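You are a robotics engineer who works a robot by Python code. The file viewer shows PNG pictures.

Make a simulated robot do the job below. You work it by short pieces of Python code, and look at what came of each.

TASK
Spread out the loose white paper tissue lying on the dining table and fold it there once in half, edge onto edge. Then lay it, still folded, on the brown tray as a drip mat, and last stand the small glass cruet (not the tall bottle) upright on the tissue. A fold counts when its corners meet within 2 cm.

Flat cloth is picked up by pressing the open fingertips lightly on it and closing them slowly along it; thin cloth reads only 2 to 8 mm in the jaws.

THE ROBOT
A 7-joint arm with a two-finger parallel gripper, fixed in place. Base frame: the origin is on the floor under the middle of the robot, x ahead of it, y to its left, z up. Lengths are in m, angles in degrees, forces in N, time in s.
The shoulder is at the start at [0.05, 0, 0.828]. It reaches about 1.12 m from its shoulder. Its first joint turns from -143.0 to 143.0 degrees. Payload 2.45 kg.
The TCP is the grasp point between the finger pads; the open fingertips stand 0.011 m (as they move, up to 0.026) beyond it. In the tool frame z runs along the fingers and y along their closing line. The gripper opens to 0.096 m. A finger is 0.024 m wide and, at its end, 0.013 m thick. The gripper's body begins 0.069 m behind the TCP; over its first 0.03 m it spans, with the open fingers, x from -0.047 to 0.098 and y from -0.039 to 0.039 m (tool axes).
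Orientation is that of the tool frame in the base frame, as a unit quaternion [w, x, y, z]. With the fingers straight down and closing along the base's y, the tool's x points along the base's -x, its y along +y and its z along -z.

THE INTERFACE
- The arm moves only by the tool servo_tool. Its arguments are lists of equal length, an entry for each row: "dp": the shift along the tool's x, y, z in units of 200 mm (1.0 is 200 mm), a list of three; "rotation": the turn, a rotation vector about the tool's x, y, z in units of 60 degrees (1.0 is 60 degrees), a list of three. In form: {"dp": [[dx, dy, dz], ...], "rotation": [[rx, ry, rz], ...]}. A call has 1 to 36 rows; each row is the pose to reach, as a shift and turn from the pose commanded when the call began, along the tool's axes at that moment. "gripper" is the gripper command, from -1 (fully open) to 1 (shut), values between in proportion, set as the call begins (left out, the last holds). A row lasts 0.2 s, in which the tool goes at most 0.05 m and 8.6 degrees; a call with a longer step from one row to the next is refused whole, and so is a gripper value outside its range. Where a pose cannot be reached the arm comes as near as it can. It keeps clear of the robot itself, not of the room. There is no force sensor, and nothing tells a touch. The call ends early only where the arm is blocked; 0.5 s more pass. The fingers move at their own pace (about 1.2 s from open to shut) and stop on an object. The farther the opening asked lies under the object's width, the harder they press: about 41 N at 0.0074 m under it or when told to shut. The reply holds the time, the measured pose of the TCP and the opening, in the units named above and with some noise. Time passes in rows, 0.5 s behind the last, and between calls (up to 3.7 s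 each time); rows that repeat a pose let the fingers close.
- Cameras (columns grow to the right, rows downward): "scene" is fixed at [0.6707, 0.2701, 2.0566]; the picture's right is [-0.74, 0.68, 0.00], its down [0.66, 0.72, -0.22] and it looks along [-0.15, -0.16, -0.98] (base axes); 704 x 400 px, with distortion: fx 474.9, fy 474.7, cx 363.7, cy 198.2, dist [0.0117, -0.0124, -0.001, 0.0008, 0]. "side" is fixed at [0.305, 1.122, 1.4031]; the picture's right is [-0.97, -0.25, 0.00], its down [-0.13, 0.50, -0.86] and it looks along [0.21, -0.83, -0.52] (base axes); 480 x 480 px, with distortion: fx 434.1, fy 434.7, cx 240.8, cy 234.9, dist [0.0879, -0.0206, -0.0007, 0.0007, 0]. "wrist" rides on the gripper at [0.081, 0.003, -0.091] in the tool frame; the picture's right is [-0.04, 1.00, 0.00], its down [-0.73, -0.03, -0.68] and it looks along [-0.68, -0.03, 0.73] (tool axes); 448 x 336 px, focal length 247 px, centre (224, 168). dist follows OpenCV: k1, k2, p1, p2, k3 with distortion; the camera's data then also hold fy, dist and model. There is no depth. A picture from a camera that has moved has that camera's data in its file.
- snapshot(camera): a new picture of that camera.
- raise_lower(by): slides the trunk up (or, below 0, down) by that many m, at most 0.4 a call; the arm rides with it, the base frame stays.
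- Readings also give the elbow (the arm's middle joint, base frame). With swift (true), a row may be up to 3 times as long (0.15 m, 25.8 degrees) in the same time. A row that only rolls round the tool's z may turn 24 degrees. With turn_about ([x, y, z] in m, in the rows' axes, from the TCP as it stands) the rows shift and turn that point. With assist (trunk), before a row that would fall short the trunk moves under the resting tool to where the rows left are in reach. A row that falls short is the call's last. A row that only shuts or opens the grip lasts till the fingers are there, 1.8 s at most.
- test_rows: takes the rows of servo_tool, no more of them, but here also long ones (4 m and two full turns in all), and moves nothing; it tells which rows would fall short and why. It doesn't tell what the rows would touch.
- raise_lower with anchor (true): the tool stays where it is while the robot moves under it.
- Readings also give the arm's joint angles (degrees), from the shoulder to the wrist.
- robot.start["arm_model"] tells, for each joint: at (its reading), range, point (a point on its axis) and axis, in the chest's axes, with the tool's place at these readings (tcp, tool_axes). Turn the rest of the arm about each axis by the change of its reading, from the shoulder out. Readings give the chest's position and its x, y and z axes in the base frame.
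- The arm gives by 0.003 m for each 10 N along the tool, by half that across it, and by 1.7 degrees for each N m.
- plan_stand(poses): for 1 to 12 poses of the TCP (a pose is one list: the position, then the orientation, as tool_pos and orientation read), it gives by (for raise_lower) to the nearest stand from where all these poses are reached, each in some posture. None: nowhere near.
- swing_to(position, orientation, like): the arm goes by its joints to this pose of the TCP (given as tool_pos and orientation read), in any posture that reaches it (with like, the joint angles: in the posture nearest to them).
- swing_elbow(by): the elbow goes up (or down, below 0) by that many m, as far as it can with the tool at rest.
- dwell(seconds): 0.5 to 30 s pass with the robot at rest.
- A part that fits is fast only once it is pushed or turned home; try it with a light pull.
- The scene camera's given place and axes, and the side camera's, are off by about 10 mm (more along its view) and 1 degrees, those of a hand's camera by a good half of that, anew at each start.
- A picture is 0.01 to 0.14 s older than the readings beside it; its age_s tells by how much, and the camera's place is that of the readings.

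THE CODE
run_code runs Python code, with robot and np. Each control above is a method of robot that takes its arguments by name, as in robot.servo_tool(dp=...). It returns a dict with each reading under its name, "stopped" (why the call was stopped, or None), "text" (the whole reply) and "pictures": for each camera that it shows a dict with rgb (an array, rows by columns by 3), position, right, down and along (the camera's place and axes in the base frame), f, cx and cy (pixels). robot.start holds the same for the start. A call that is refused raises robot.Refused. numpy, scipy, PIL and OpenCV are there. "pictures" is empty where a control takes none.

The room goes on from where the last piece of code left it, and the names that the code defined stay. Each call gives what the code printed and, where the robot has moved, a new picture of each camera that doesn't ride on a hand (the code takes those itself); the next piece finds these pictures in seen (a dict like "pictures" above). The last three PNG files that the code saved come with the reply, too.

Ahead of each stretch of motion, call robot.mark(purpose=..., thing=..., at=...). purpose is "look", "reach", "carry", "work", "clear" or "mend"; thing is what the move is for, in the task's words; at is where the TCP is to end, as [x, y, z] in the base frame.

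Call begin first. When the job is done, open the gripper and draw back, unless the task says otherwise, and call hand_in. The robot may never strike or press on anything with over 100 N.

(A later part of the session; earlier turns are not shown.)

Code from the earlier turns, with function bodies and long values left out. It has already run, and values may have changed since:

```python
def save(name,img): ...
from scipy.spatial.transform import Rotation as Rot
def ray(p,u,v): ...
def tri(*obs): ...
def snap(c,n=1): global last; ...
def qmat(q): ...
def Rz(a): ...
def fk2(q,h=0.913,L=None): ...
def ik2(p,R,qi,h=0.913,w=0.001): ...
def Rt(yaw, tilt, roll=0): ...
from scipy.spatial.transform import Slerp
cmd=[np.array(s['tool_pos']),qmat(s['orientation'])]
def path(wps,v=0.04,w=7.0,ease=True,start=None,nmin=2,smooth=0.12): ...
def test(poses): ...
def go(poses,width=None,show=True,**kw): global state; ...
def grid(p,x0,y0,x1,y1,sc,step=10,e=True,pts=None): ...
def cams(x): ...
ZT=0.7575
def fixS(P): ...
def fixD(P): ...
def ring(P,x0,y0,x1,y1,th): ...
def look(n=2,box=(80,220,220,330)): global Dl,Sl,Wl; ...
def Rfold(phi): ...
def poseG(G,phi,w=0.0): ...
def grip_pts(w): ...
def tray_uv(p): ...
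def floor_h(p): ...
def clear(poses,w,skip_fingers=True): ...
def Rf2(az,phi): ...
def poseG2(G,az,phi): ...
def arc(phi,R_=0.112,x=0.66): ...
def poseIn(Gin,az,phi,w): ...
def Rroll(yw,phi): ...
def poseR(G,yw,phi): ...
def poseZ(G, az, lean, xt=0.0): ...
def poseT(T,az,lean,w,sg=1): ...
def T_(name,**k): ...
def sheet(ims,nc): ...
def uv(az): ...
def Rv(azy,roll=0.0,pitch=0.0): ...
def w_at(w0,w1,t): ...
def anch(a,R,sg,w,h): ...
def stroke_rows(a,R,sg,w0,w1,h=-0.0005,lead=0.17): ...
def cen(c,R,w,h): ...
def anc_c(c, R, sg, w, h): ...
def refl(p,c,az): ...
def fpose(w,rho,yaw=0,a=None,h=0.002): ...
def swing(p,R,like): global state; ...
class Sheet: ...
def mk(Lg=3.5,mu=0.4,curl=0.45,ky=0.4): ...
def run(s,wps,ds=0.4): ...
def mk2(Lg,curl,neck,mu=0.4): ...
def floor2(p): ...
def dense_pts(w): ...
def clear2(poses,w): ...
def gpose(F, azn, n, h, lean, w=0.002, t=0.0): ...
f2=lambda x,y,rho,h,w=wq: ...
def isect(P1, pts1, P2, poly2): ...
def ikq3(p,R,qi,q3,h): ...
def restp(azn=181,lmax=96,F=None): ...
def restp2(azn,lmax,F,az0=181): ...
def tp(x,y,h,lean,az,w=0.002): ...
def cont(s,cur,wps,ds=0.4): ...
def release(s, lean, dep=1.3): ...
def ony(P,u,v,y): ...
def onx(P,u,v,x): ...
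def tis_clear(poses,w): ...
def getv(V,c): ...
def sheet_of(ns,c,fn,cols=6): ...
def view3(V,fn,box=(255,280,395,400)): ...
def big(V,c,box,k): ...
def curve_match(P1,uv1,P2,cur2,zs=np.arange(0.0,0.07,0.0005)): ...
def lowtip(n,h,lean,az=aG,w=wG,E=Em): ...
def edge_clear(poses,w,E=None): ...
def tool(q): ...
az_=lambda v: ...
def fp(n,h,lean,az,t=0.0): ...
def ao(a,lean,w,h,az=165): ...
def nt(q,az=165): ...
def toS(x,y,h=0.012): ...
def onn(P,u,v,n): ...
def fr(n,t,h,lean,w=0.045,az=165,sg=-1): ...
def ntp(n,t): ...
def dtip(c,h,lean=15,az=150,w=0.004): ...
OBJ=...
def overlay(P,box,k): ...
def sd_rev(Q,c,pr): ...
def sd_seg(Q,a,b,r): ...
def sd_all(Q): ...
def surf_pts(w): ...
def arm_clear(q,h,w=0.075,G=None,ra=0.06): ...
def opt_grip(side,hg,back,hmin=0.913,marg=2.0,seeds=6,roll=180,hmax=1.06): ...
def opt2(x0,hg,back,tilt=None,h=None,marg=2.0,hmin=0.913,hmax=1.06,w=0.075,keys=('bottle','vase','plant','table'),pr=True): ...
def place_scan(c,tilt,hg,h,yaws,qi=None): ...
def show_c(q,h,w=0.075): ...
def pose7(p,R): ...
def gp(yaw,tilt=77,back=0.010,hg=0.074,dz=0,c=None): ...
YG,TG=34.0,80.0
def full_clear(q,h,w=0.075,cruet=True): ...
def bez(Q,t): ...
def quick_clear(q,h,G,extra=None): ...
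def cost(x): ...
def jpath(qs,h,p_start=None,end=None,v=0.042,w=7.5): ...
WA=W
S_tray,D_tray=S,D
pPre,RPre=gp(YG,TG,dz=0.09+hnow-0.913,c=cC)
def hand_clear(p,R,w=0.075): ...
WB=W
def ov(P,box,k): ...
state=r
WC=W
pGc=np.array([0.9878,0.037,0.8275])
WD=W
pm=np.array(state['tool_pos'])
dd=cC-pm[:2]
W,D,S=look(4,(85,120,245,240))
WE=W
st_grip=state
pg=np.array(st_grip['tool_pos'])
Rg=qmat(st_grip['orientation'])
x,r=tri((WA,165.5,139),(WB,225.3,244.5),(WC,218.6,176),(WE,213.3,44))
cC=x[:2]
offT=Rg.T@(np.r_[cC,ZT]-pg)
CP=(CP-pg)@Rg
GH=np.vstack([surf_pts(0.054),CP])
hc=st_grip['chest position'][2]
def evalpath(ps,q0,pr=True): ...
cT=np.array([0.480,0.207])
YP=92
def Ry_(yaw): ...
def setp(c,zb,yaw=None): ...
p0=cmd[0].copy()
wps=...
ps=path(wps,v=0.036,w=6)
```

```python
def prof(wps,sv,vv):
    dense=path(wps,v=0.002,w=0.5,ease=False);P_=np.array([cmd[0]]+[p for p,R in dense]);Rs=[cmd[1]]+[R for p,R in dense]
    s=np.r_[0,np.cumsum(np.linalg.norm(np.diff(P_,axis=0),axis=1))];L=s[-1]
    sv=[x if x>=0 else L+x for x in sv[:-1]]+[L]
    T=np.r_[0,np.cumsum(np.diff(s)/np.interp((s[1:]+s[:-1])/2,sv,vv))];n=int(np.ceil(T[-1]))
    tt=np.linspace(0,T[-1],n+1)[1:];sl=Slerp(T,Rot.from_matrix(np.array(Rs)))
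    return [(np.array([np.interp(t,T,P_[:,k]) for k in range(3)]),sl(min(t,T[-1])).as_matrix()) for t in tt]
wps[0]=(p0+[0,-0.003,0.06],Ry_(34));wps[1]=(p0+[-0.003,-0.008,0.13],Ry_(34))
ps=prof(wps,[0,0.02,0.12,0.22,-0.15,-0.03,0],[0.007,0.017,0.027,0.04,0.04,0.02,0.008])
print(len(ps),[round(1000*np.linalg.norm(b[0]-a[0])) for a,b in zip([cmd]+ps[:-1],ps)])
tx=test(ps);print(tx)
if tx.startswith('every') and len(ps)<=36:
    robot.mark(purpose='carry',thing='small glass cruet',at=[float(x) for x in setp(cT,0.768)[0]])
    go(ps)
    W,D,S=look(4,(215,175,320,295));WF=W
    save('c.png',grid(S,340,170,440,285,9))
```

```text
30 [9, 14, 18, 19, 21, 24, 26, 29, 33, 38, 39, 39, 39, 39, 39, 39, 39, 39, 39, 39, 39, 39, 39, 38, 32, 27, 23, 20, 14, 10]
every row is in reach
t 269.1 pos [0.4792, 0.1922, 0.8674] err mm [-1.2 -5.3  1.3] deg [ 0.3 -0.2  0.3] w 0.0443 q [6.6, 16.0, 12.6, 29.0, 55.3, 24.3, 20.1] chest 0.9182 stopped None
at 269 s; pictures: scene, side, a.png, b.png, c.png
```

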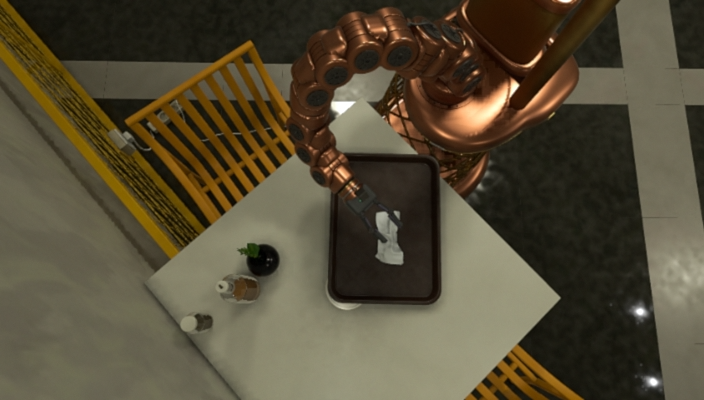

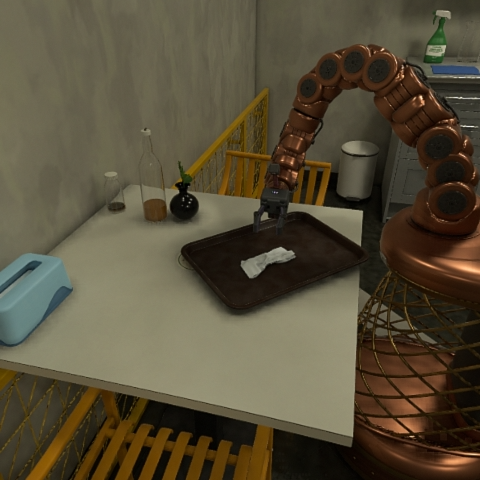

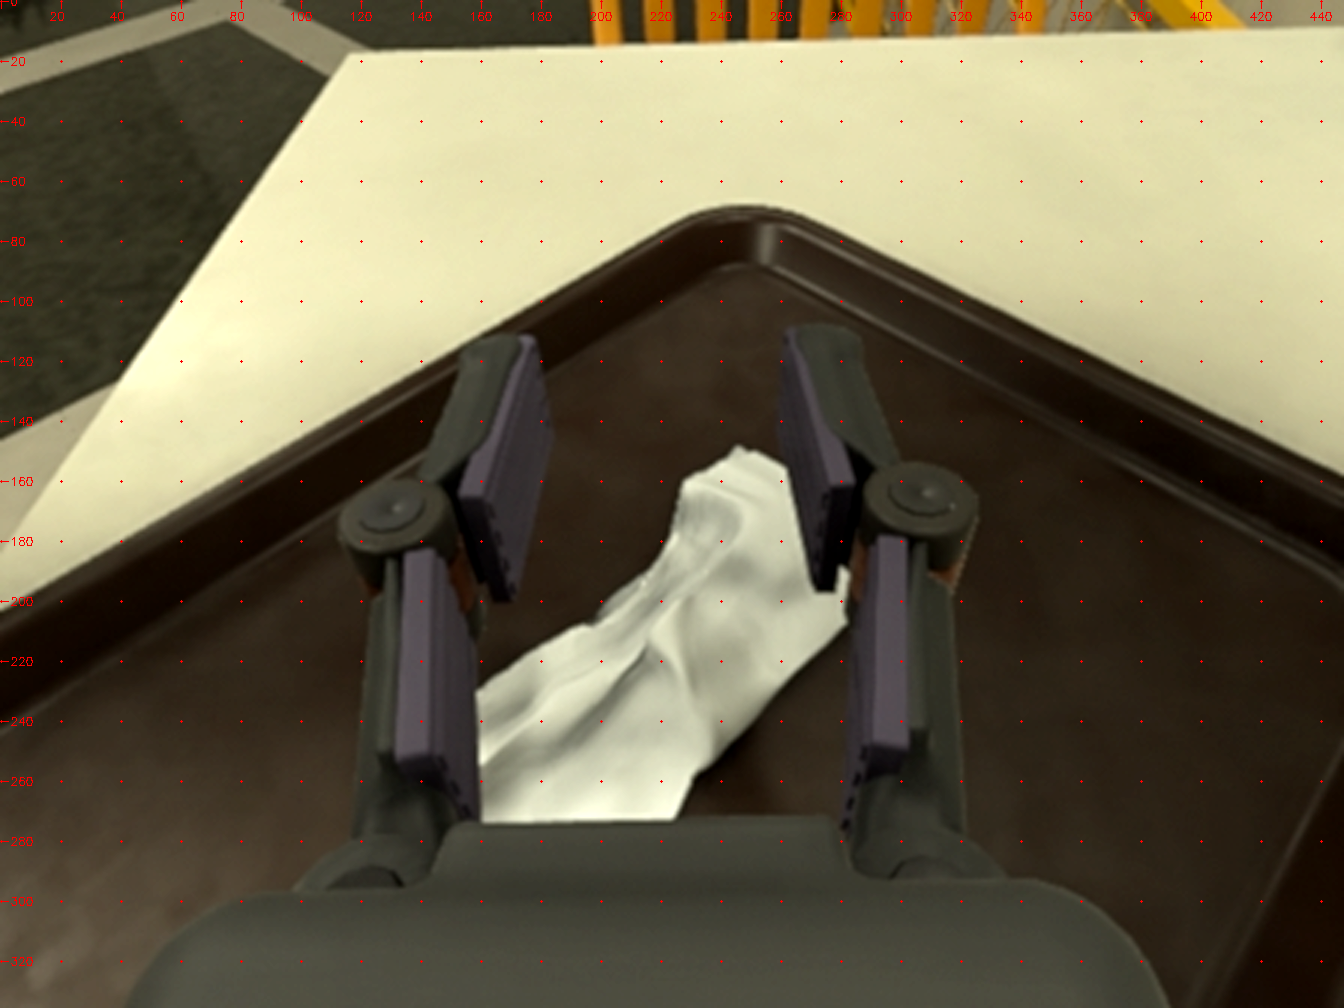

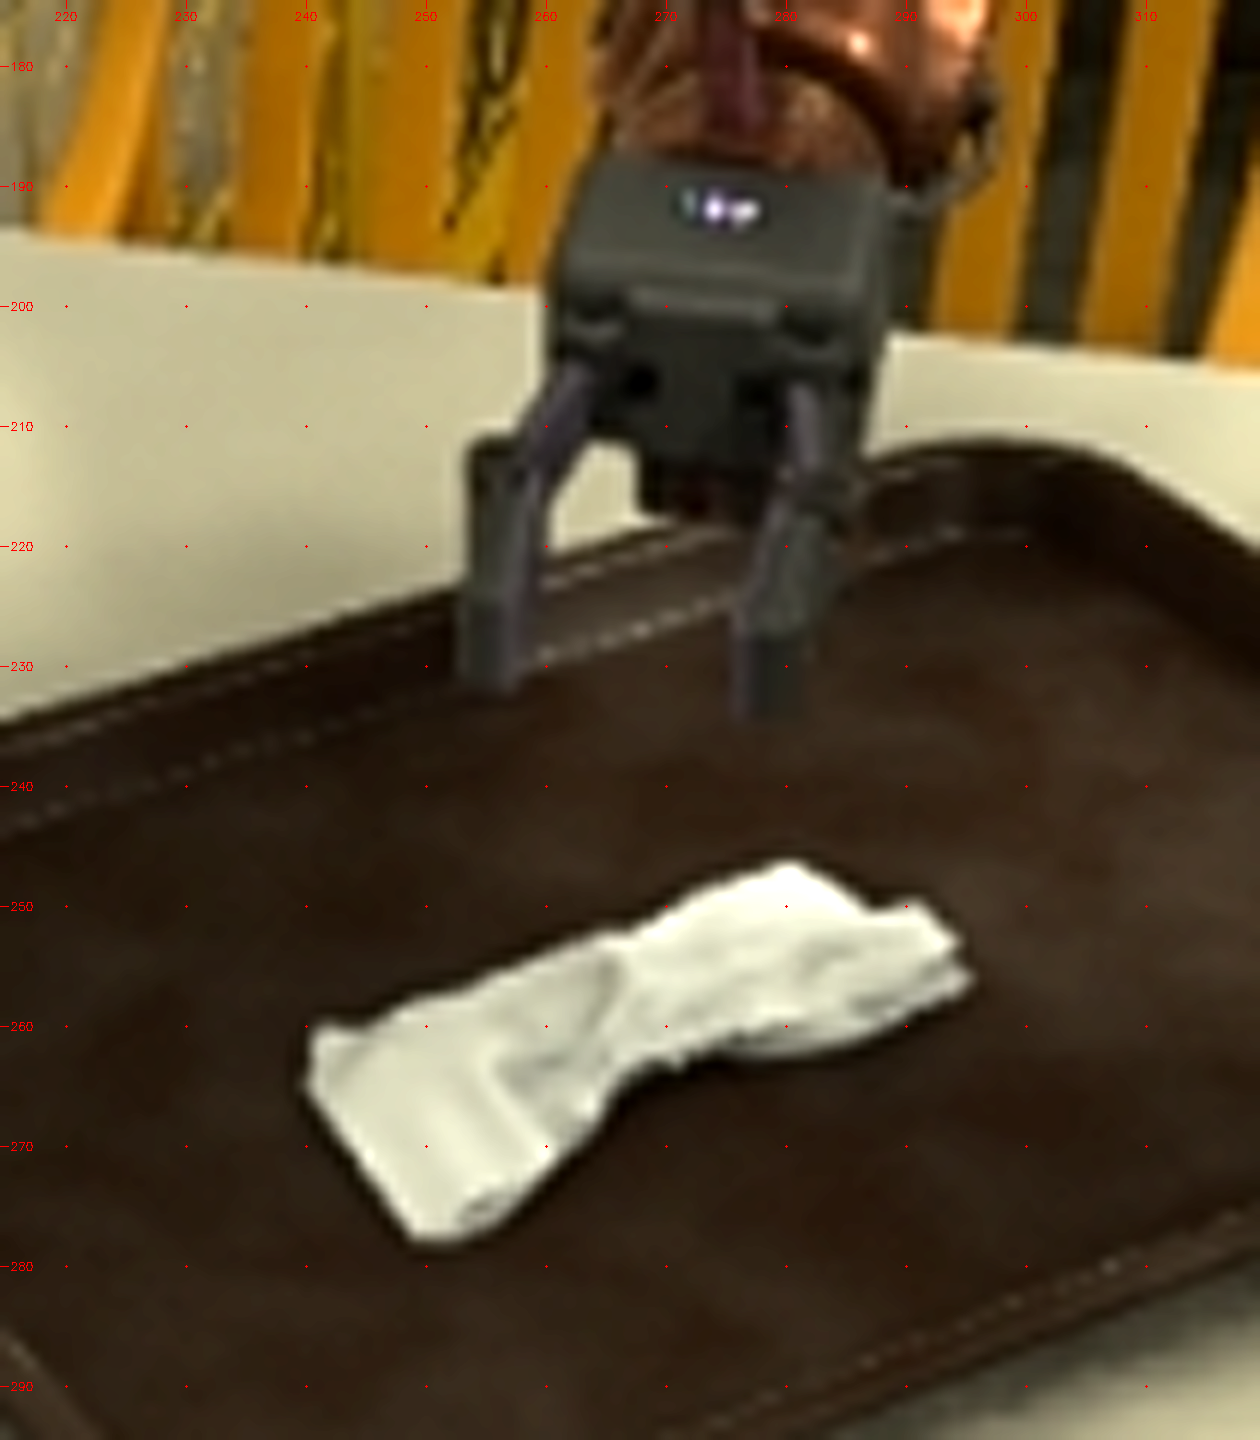

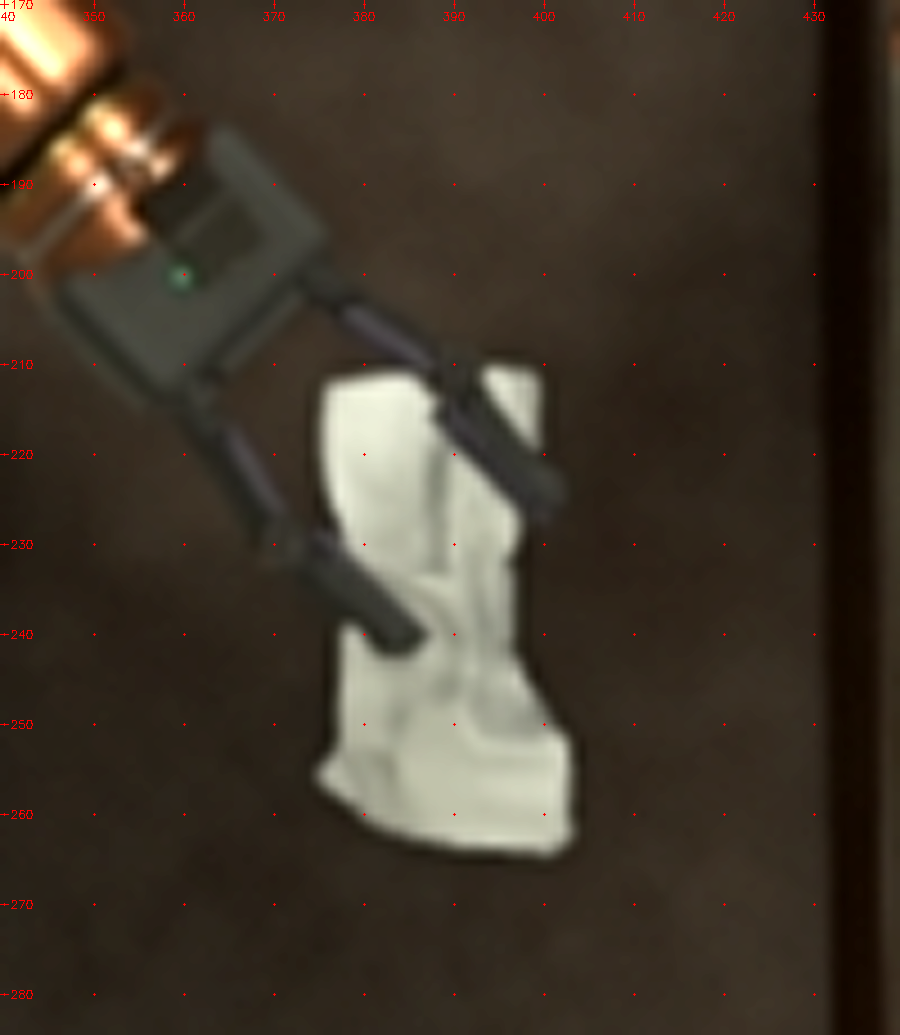

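```python
S=fixS(snap('scene',8));D=fixD(snap('side',8))
a=np.hstack([grid(S_tray,170,300,225,345,12,step=5),grid(S,170,300,225,345,12,step=5)])
b=np.hstack([grid(D_tray,92,162,135,222,14,step=5),grid(D,92,162,135,222,14,step=5)])
save('a.png',a);save('b.png',b)
print(state['text']);print(st_grip['text'])
```

```text
time_s: 269.1
tool_pos: [0.4792, 0.1922, 0.8674]
orientation: [-0.464, 0.529, 0.552, 0.448]
width: 0.0443
joint angles: [6.6, 16.0, 12.6, 29.0, 55.3, 24.3, 20.1]
elbow: [0.4212, -0.136, 1.1192]
joints allow a turn about the tool's z of: [150.0, -210.0]
trunk travel left (down, up): [-0.494, 0.146]
chest position: [-0.0006, 0.0003, 0.9182]
chest axes: [[1.0, 0.0, 0.0], [0.0, 1.0, -0.0001], [0.0, 0.0001, 1.0]]
time_s: 262.7
tool_pos: [0.9868, 0.0346, 0.8286]
orientation: [-0.189, 0.731, 0.225, 0.616]
width: 0.0536
joint angles: [5.0, 34.2, 3.4, -0.4, 88.2, 15.1, 84.6]
elbow: [0.5596, -0.0832, 0.9175]
joints allow a turn about the tool's z of: [90.0, -270.0]
trunk travel left (down, up): [-0.494, 0.146]
chest position: [0.0002, -0.0003, 0.9206]
chest axes: [[1.0, -0.0001, -0.0001], [0.0001, 1.0, 0.0], [0.0001, 0.0, 1.0]]
at 269 s; pictures: a.png, b.png
```

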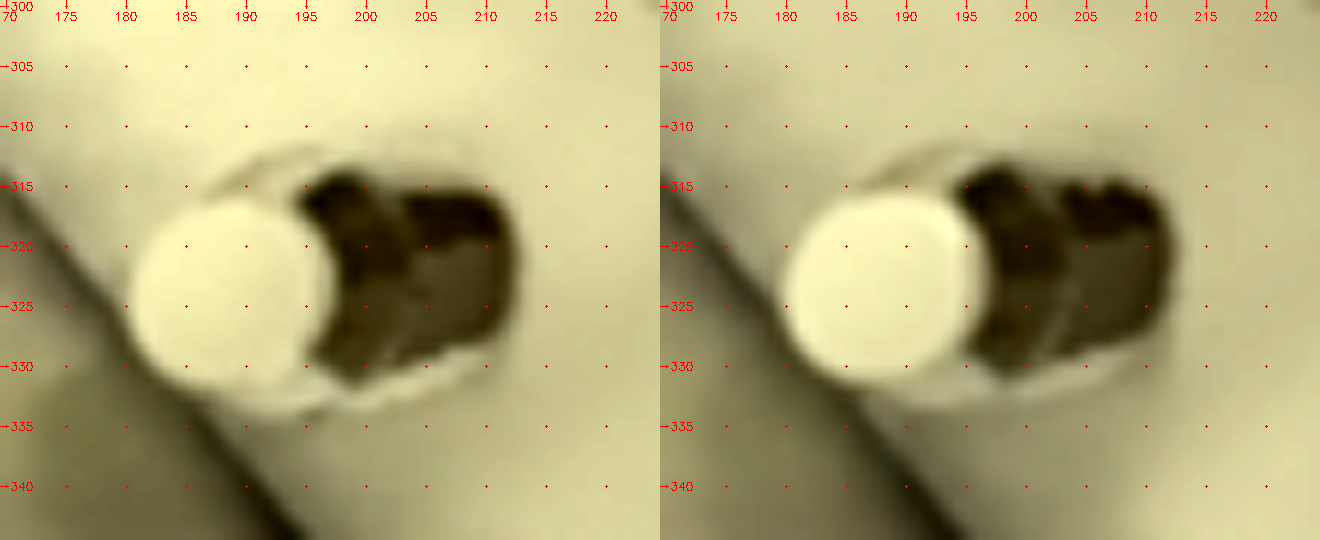

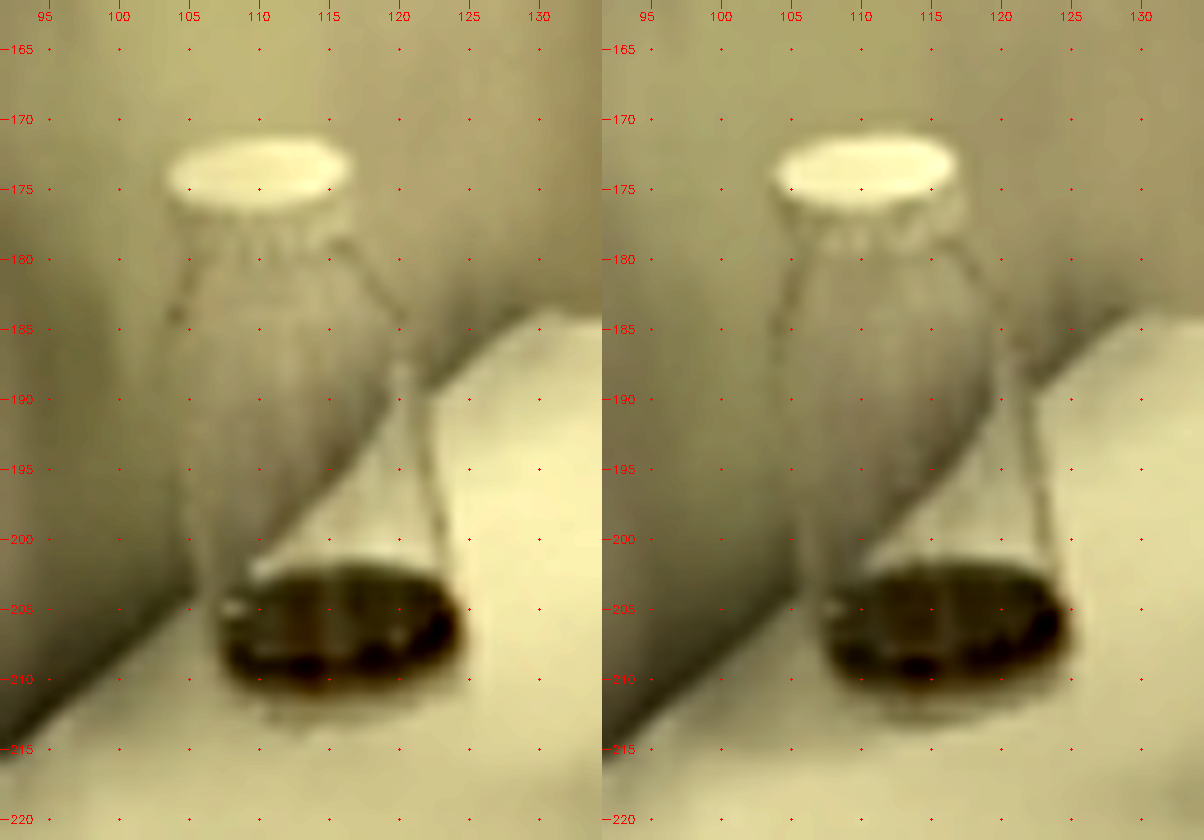

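```python
save('a.png',np.hstack([grid(WD,140,80,300,250,5,e=False),grid(WE,140,80,300,250,5,e=False)]))
def sil_r(P,u,v,c):
    o,r=ray(P,u,v);d=r[:2]/np.linalg.norm(r[:2]);w_=c-o[:2];return w_[0]*d[1]-w_[1]*d[0]
for nm,P,L,R_ in [('WD',WD,[(170,150),(180,186),(190,215)],[(272.5,150),(267,186),(261.5,215)]),('WE',WE,[(168,150),(179,186),(189,215)],[(271,150),(265.5,186),(260,215)])]:
    print(nm,[round(abs(sil_r(P,*a,cC)-sil_r(P,*b,cC)),4) for a,b in zip(L,R_)])
c_new=tri((S,188.3,323.3),(D,110.3,173.6))[0]-tri((S_tray,188.6,324),(D_tray,110,173.8))[0];print('moved',c_new)
hc=state['chest position'][2]
c2=cC+np.array([0,-0.002])
for tilt in (74,77,80):
  for hg in (0.05,0.058):
    for back in (0.006,0.009):
        res=[]
        for yaw in (32,33,34,35):
            p,R=gp(yaw,tilt,back,hg,c=c2);q,e,a=ik2(p,R,np.array([5,33,3,1,85,15,86.]),hc,w=0.0003)
            res.append((yaw,round(e*1000,1),round(q[1],1),round(q[3],1)))
        print(tilt,hg,back,res,hand_clear(*gp(33,tilt,back,hg,c=c2)))
```

```text
WD [np.float64(0.053), np.float64(0.0543), np.float64(0.0538)]
WE [np.float64(0.0533), np.float64(0.0541), np.float64(0.0536)]
moved [-0.0003 -0.0017 -0.    ]
74 0.05 0.006 [(32, np.float64(0.0), np.float64(34.2), np.float64(-1.0)), (33, np.float64(1.2), np.float64(35.5), np.float64(-3.1)), (34, np.float64(3.3), np.float64(35.5), np.float64(-3.1)), (35, np.float64(5.5), np.float64(35.5), np.float64(-3.1))] {'bottle': 17, 'vase': 39, 'plant': 24, 'table': 28, 'wall': 14, 'cruet': 11}
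74 0.05 0.009 [(32, np.float64(0.0), np.float64(33.4), np.float64(0.4)), (33, np.float64(0.0), np.float64(34.5), np.float64(-1.4)), (34, np.float64(1.6), np.float64(35.5), np.float64(-3.1)), (35, np.float64(3.8), np.float64(35.5), np.float64(-3.1))] {'bottle': 17, 'vase': 40, 'plant': 24, 'table': 28, 'wall': 17, 'cruet': 11}
74 0.058 0.006 [(32, np.float64(0.0), np.float64(33.6), np.float64(-0.3)), (33, np.float64(0.4), np.float64(35.3), np.float64(-3.1)), (34, np.float64(2.6), np.float64(35.3), np.float64(-3.1)), (35, np.float64(4.7), np.float64(35.3), np.float64(-3.1))] {'bottle': 17, 'vase': 41, 'plant': 24, 'table': 36, 'wall': 14, 'cruet': 11}
74 0.058 0.009 [(32, np.float64(0.0), np.float64(32.9), np.float64(0.9)), (33, np.float64(0.0), np.float64(33.8), np.float64(-0.6)), (34, np.float64(0.8), np.float64(35.3), np.float64(-3.1)), (35, np.float64(3.1), np.float64(35.3), np.float64(-3.1))] {'bottle': 17, 'vase': 41, 'plant': 24, 'table': 36, 'wall': 17, 'cruet': 11}
77 0.05 0.006 [(32, np.float64(0.0), np.float64(34.2), np.float64(-0.3)), (33, np.float64(0.6), np.float64(35.8), np.float64(-2.9)), (34, np.float64(2.8), np.float64(35.8), np.float64(-2.9)), (35, np.float64(5.0), np.float64(35.8), np.float64(-2.9))] {'bottle': 17, 'vase': 36, 'plant': 26, 'table': 23, 'wall': 15, 'cruet': 11}
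77 0.05 0.009 [(32, np.float64(0.0), np.float64(33.5), np.float64(0.9)), (33, np.float64(0.0), np.float64(34.5), np.float64(-0.7)), (34, np.float64(1.1), np.float64(35.8), np.float64(-2.9)), (35, np.float64(3.3), np.float64(35.8), np.float64(-2.9))] {'bottle': 17, 'vase': 36, 'plant': 26, 'table': 23, 'wall': 17, 'cruet': 11}
77 0.058 0.006 [(32, np.float64(0.0), np.float64(33.6), np.float64(0.3)), (33, np.float64(0.0), np.float64(35.0), np.float64(-1.9)), (34, np.float64(1.9), np.float64(35.6), np.float64(-3.0)), (35, np.float64(4.2), np.float64(35.6), np.float64(-3.0))] {'bottle': 17, 'vase': 39, 'plant': 24, 'table': 31, 'wall': 15, 'cruet': 11}
77 0.058 0.009 [(32, np.float64(0.0), np.float64(33.0), np.float64(1.4)), (33, np.float64(0.0), np.float64(33.8), np.float64(0.0)), (34, np.float64(0.2), np.float64(35.6), np.float64(-3.0)), (35, np.float64(2.5), np.float64(35.6), np.float64(-3.0))] {'bottle': 17, 'vase': 40, 'plant': 25, 'table': 31, 'wall': 17, 'cruet': 11}
80 0.05 0.006 [(32, np.float64(0.0), np.float64(34.6), np.float64(-0.2)), (33, np.float64(0.7), np.float64(36.2), np.float64(-2.8)), (34, np.float64(2.9), np.float64(36.1), np.float64(-2.8)), (35, np.float64(5.1), np.float64(36.1), np.float64(-2.8))] {'bottle': 17, 'vase': 32, 'plant': 30, 'table': 18, 'wall': 15, 'cruet': 11}
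80 0.05 0.009 [(32, np.float64(0.0), np.float64(33.9), np.float64(0.9)), (33, np.float64(0.0), np.float64(34.8), np.float64(-0.6)), (34, np.float64(1.2), np.float64(36.2), np.float64(-2.8)), (35, np.float64(3.4), np.float64(36.1), np.float64(-2.8))] {'bottle': 17, 'vase': 33, 'plant': 30, 'table': 18, 'wall': 18, 'cruet': 11}
80 0.058 0.006 [(32, np.float64(0.0), np.float64(33.9), np.float64(0.5)), (33, np.float64(0.0), np.float64(35.2), np.float64(-1.6)), (34, np.float64(1.9), np.float64(35.9), np.float64(-2.8)), (35, np.float64(4.1), np.float64(35.9), np.float64(-2.8))] {'bottle': 17, 'vase': 35, 'plant': 27, 'table': 26, 'wall': 15, 'cruet': 11}
80 0.058 0.009 [(32, np.float64(0.0), np.float64(33.4), np.float64(1.4)), (33, np.float64(0.0), np.float64(34.1), np.float64(0.2)), (34, np.float64(0.2), np.float64(35.9), np.float64(-2.8)), (35, np.float64(2.5), np.float64(35.9), np.float64(-2.8))] {'bottle': 17, 'vase': 35, 'plant': 27, 'table': 26, 'wall': 18, 'cruet': 11}
at 269 s; pictures: a.png
```

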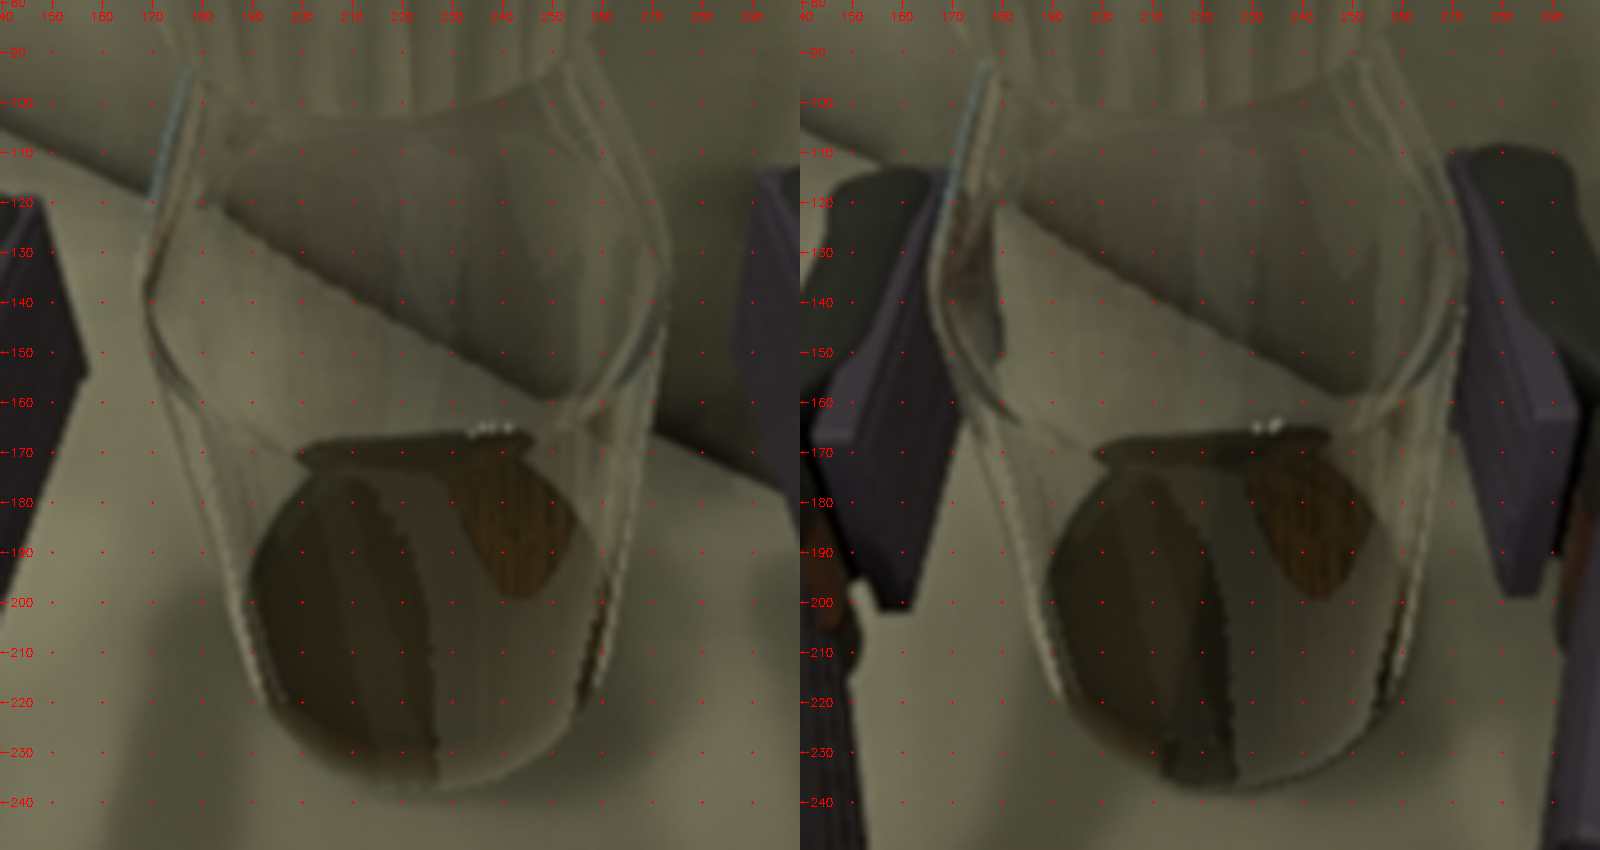

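```python
cC=c2.copy();OBJ['cruet']=(cC,[(0,0.027),(0.081,0.027),(0.105,0.017),(0.107,0.0183),(0.1215,0.0183)])
YG,TG=33.3,78.0;RPre=Rt(YG,TG,180)
pG2=gp(YG,TG,0.009,0.056,c=cC)[0];pGc=pG2-np.array([-0.001,-0.0023,0.0013]);print(pG2,pGc)
Ry2=lambda y:Rt(y,TG,180)
wb=[(np.array([0.50,0.165,0.905]),Rt(88,79.5,180)),(np.array([0.56,0.10,0.965]),Ry2(81)),(np.array([0.66,0.005,1.015]),Ry2(67)),(np.array([0.78,-0.065,1.035]),Ry2(52)),(np.array([0.88,-0.065,1.035]),Ry2(41)),(np.array([0.955,-0.012,1.005]),Ry2(35.5)),(np.r_[pGc[:2]+[-0.004,-0.007],0.95],RPre),(np.r_[pGc[:2]+[0,-0.001],0.905],RPre)]
ps=prof(wb,[0,0.03,0.08,-0.2,-0.08,-0.02,0],[0.015,0.03,0.044,0.044,0.028,0.016,0.009])
GH0=GH;GH=np.vstack([surf_pts(0.075)])
print(len(ps));evalpath(ps,state['joint angles']);print([hand_clear(p,R)['cruet'] for p,R in ps[-8:]]);print(test(ps))
print(test(ps+path([(pGc,RPre)],v=0.02,start=ps[-1])))
```

```text
[0.9874 0.0332 0.8135] [0.9884 0.0355 0.8122]
22
[0.486 0.186 0.88 ] yaw 91 [ 8. 15. 13. 29. 56. 24. 22.] e0.0 [281, 211, 202, 84, 499]
[0.498 0.168 0.902] yaw 88 [10. 14. 12. 29. 55. 24. 26.] e0.0 [276, 214, 205, 97, 492]
[0.517 0.144 0.927] yaw 86 [12. 13. 12. 28. 55. 25. 31.] e0.0 [253, 198, 201, 116, 474]
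[0.542 0.118 0.951] yaw 83 [14. 13. 12. 27. 55. 26. 36.] e0.0 [227, 178, 175, 141, 450]
[0.569 0.09  0.972] yaw 80 [15. 13. 12. 26. 56. 26. 41.] e0.0 [202, 162, 154, 170, 424]
[0.597 0.061 0.989] yaw 75 [16. 13. 12. 24. 57. 27. 46.] e0.0 [177, 151, 137, 193, 397]
[0.627 0.033 1.003] yaw 71 [17. 13. 11. 23. 59. 27. 50.] e0.0 [155, 143, 123, 218, 367]
[0.659 0.006 1.015] yaw 67 [17. 14. 11. 21. 61. 27. 54.] e0.0 [137, 143, 103, 229, 335]
[ 0.692 -0.021  1.023] yaw 63 [18. 15. 11. 19. 64. 27. 58.] e0.0 [123, 151, 92, 237, 302]
[ 0.727 -0.046  1.03 ] yaw 58 [17. 16. 11. 18. 66. 26. 62.] e0.0 [121, 163, 98, 244, 268]
[ 0.766 -0.064  1.035] yaw 54 [17. 17. 10. 16. 69. 25. 67.] e0.0 [121, 161, 101, 249, 230]
[ 0.81  -0.065  1.035] yaw 49 [14. 18.  9. 14. 73. 24. 71.] e0.0 [88, 159, 89, 249, 188]
[ 0.853 -0.065  1.035] yaw 44 [13. 20.  8. 12. 76. 22. 76.] e0.0 [62, 165, 95, 249, 146]
[ 0.896 -0.061  1.033] yaw 40 [12. 22.  7.  9. 77. 20. 82.] e0.0 [56, 175, 107, 248, 105]
[ 0.929 -0.039  1.022] yaw 38 [10. 24.  5.  7. 78. 19. 87.] e0.0 [49, 164, 98, 236, 73]
[ 0.952 -0.015  1.007] yaw 36 [ 8. 25.  5.  6. 78. 17. 90.] e0.0 [41, 152, 87, 222, 51]
[0.968 0.005 0.989] yaw 35 [ 7. 26.  4.  4. 78. 16. 92.] e0.0 [40, 136, 73, 203, 35]
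[0.979 0.02  0.969] yaw 34 [ 6. 28.  3.  3. 78. 16. 93.] e0.0 [29, 118, 60, 183, 25]
[0.985 0.029 0.949] yaw 33 [ 5. 28.  3.  3. 79. 15. 92.] e0.0 [20, 102, 39, 163, 20]
[0.987 0.032 0.93 ] yaw 33 [ 5. 29.  3.  3. 80. 15. 91.] e0.0 [18, 87, 26, 145, 18]
[0.988 0.034 0.916] yaw 33 [ 5. 30.  3.  2. 81. 15. 90.] e0.0 [17, 75, 18, 130, 16]
[0.988 0.034 0.905] yaw 33 [ 5. 30.  3.  2. 82. 15. 89.] e0.0 [17, 67, 14, 119, 16]
[145, 119, 97, 76, 57, 41, 29, 22]
every row is in reach
every row is in reach
at 269 s; pictures: scene, side
```

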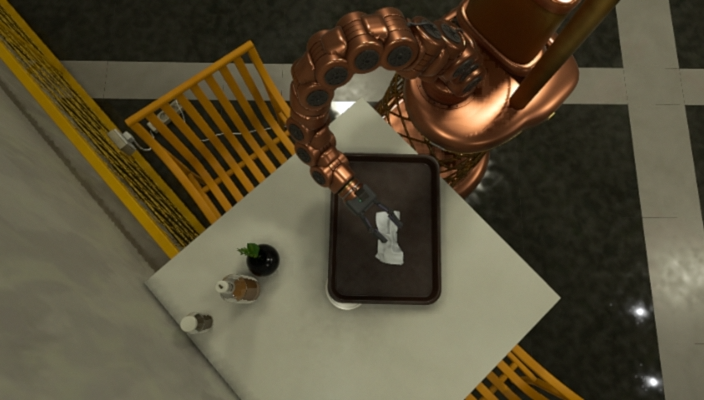

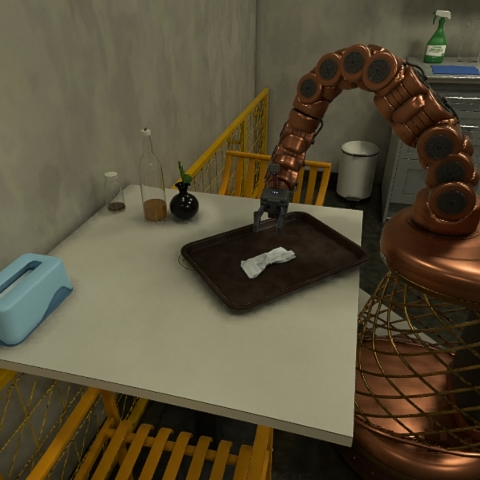

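```python
robot.mark(purpose='mend',thing='small glass cruet',at=[float(x) for x in pGc])
go(ps,width=0.075)
W,D,S=look(4,(85,120,245,240));WG=W
save('a.png',overlay(W,(110,90,340,290),5));save('c.png',grid(S,150,200,300,350,7))
pm=np.array(state['tool_pos']);dd=cC-pm[:2];print('along',dd@uv(YG)[:2],'left',dd@uv(YG+90)[:2])
print(test(path([(pGc,RPre)],v=0.018)))
```

```text
t 274.0 pos [0.9894, 0.0315, 0.9078] err mm [ 1.  -3.   2.8] deg [0.1 0.1 0.5] w 0.0744 q [6.5, 30.2, 2.4, 1.9, 81.3, 14.8, 90.5] chest 0.9193 stopped None
along 0.008210474779414025 left 0.002521372881731194
every row is in reach
at 274 s; pictures: scene, side, b.png, a.png, c.png
```

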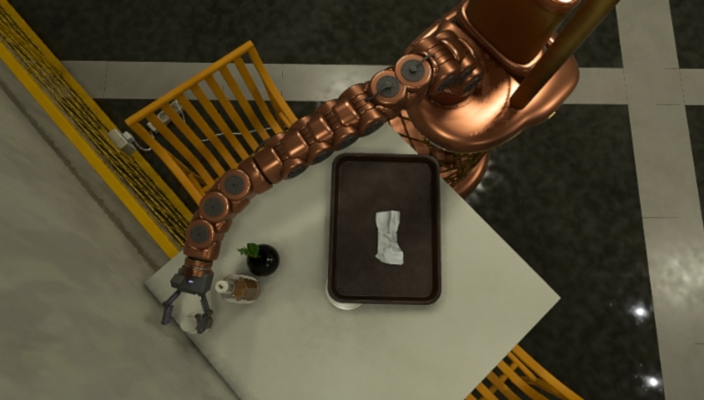

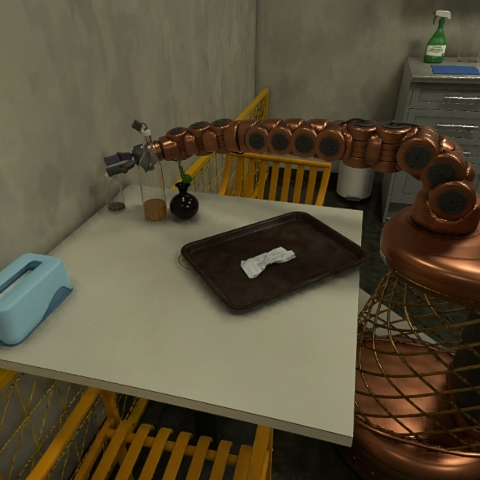

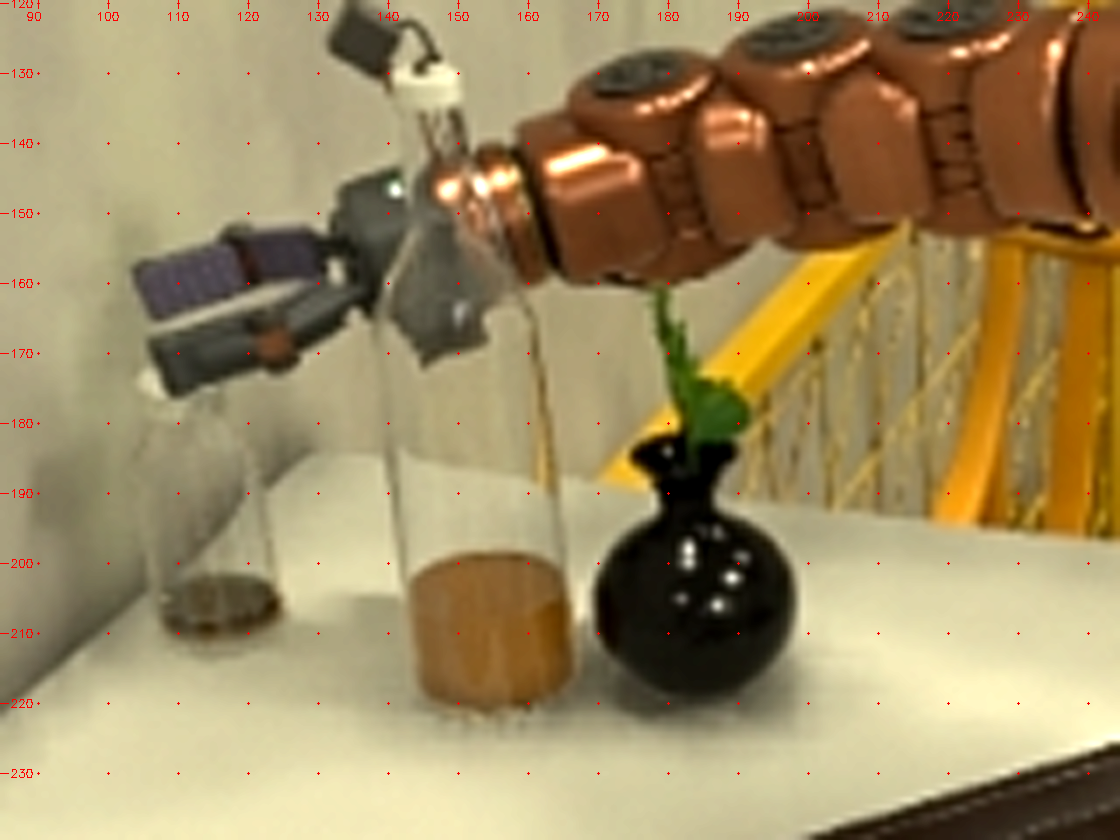

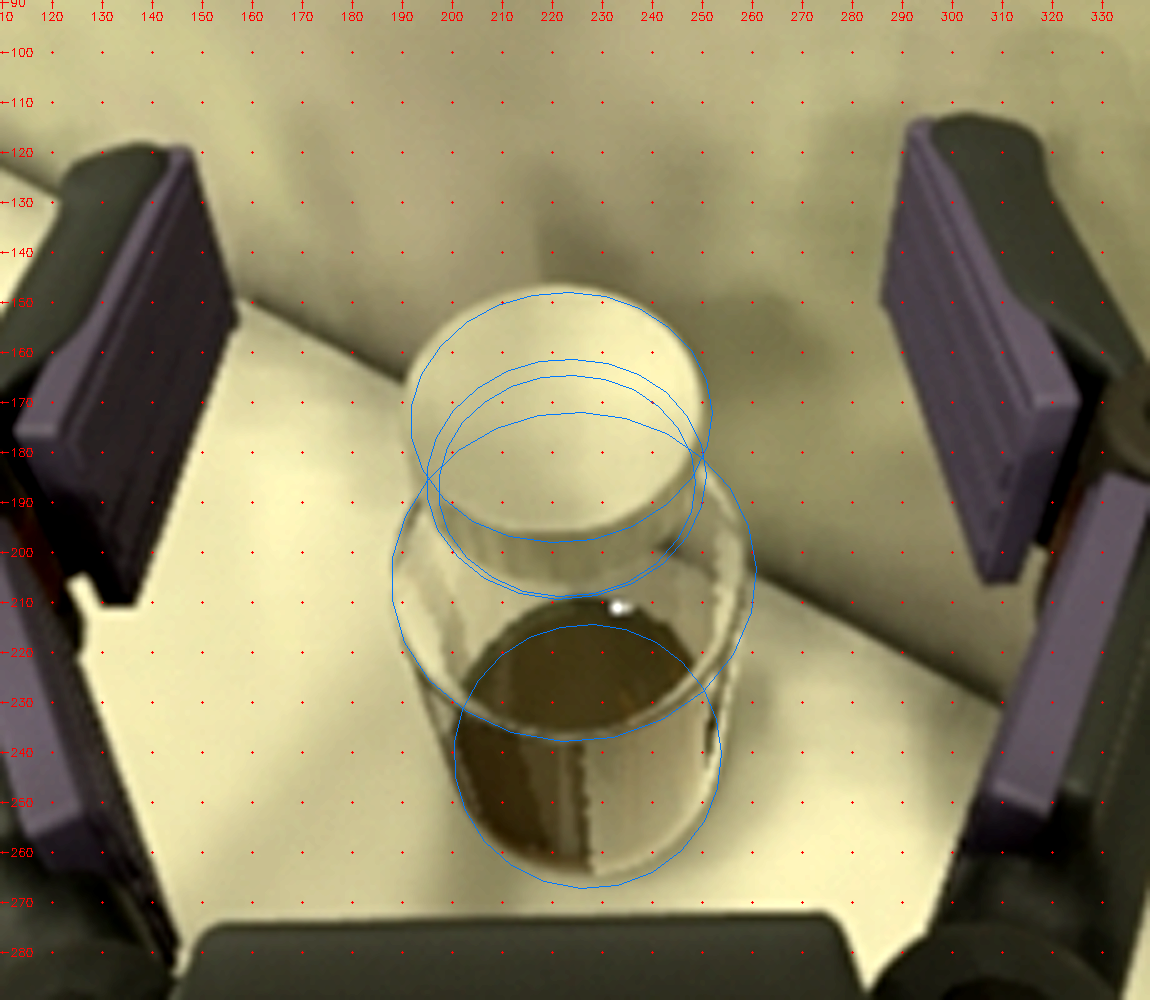

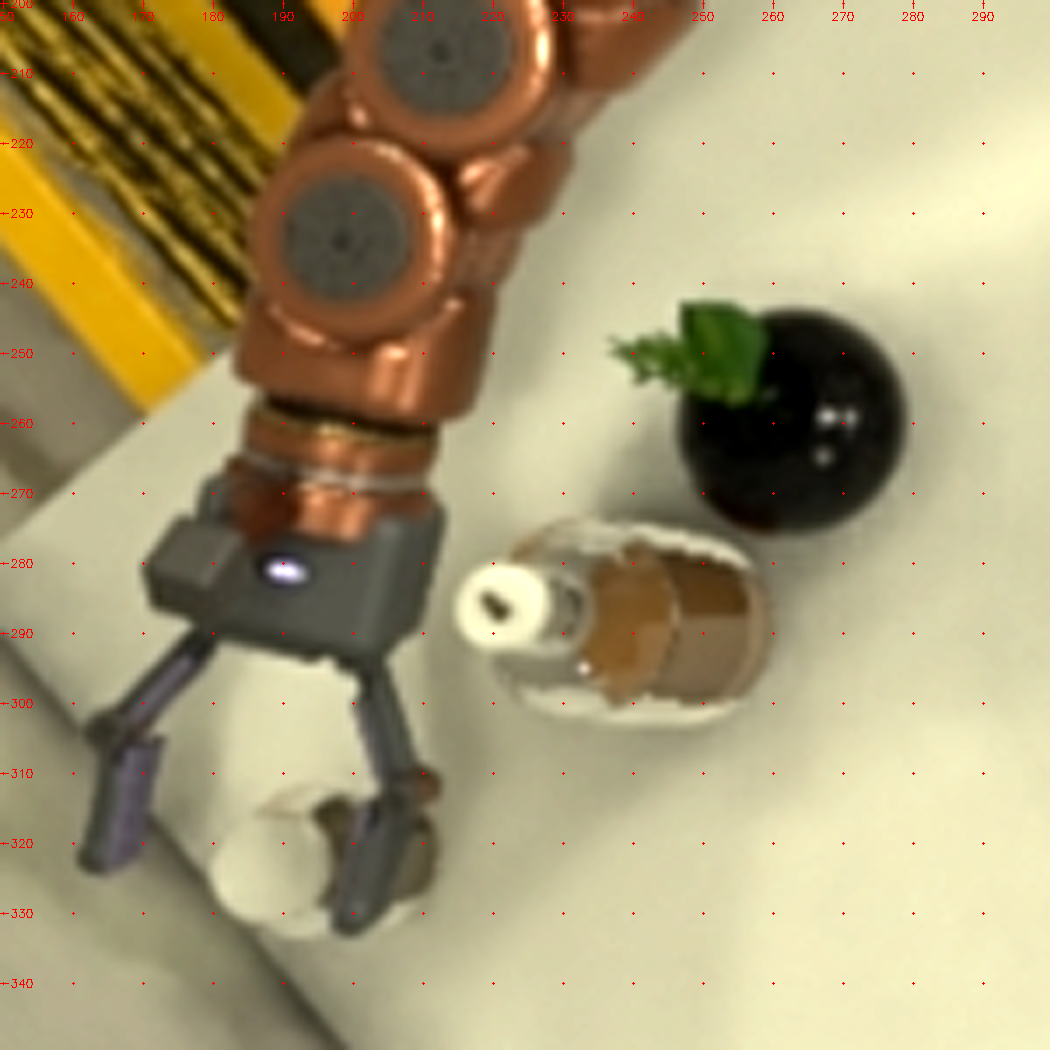

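```python
pGc=pGc+[-0.0003,0.0007,0]
ps=path([(pGc,RPre)],v=0.018);print(len(ps),test(ps))
go(ps)
W,D,S=look(4,(85,120,245,240));WH=W
pm=np.array(state['tool_pos']);dd=cC-pm[:2];print('along',dd@uv(YG)[:2],'left',dd@uv(YG+90)[:2])
```

```text
8 every row is in reach
t 276.0 pos [0.9877, 0.0344, 0.8141] err mm [-0.4 -1.8  1.9] deg [0.  0.2 0.6] w 0.0744 q [6.5, 34.5, 2.2, -0.8, 84.3, 14.6, 87.8] chest 0.9193 stopped None
along 0.00803918112154544 left -0.0008358072568335716
at 276 s; pictures: scene, side, a.png, b.png
```

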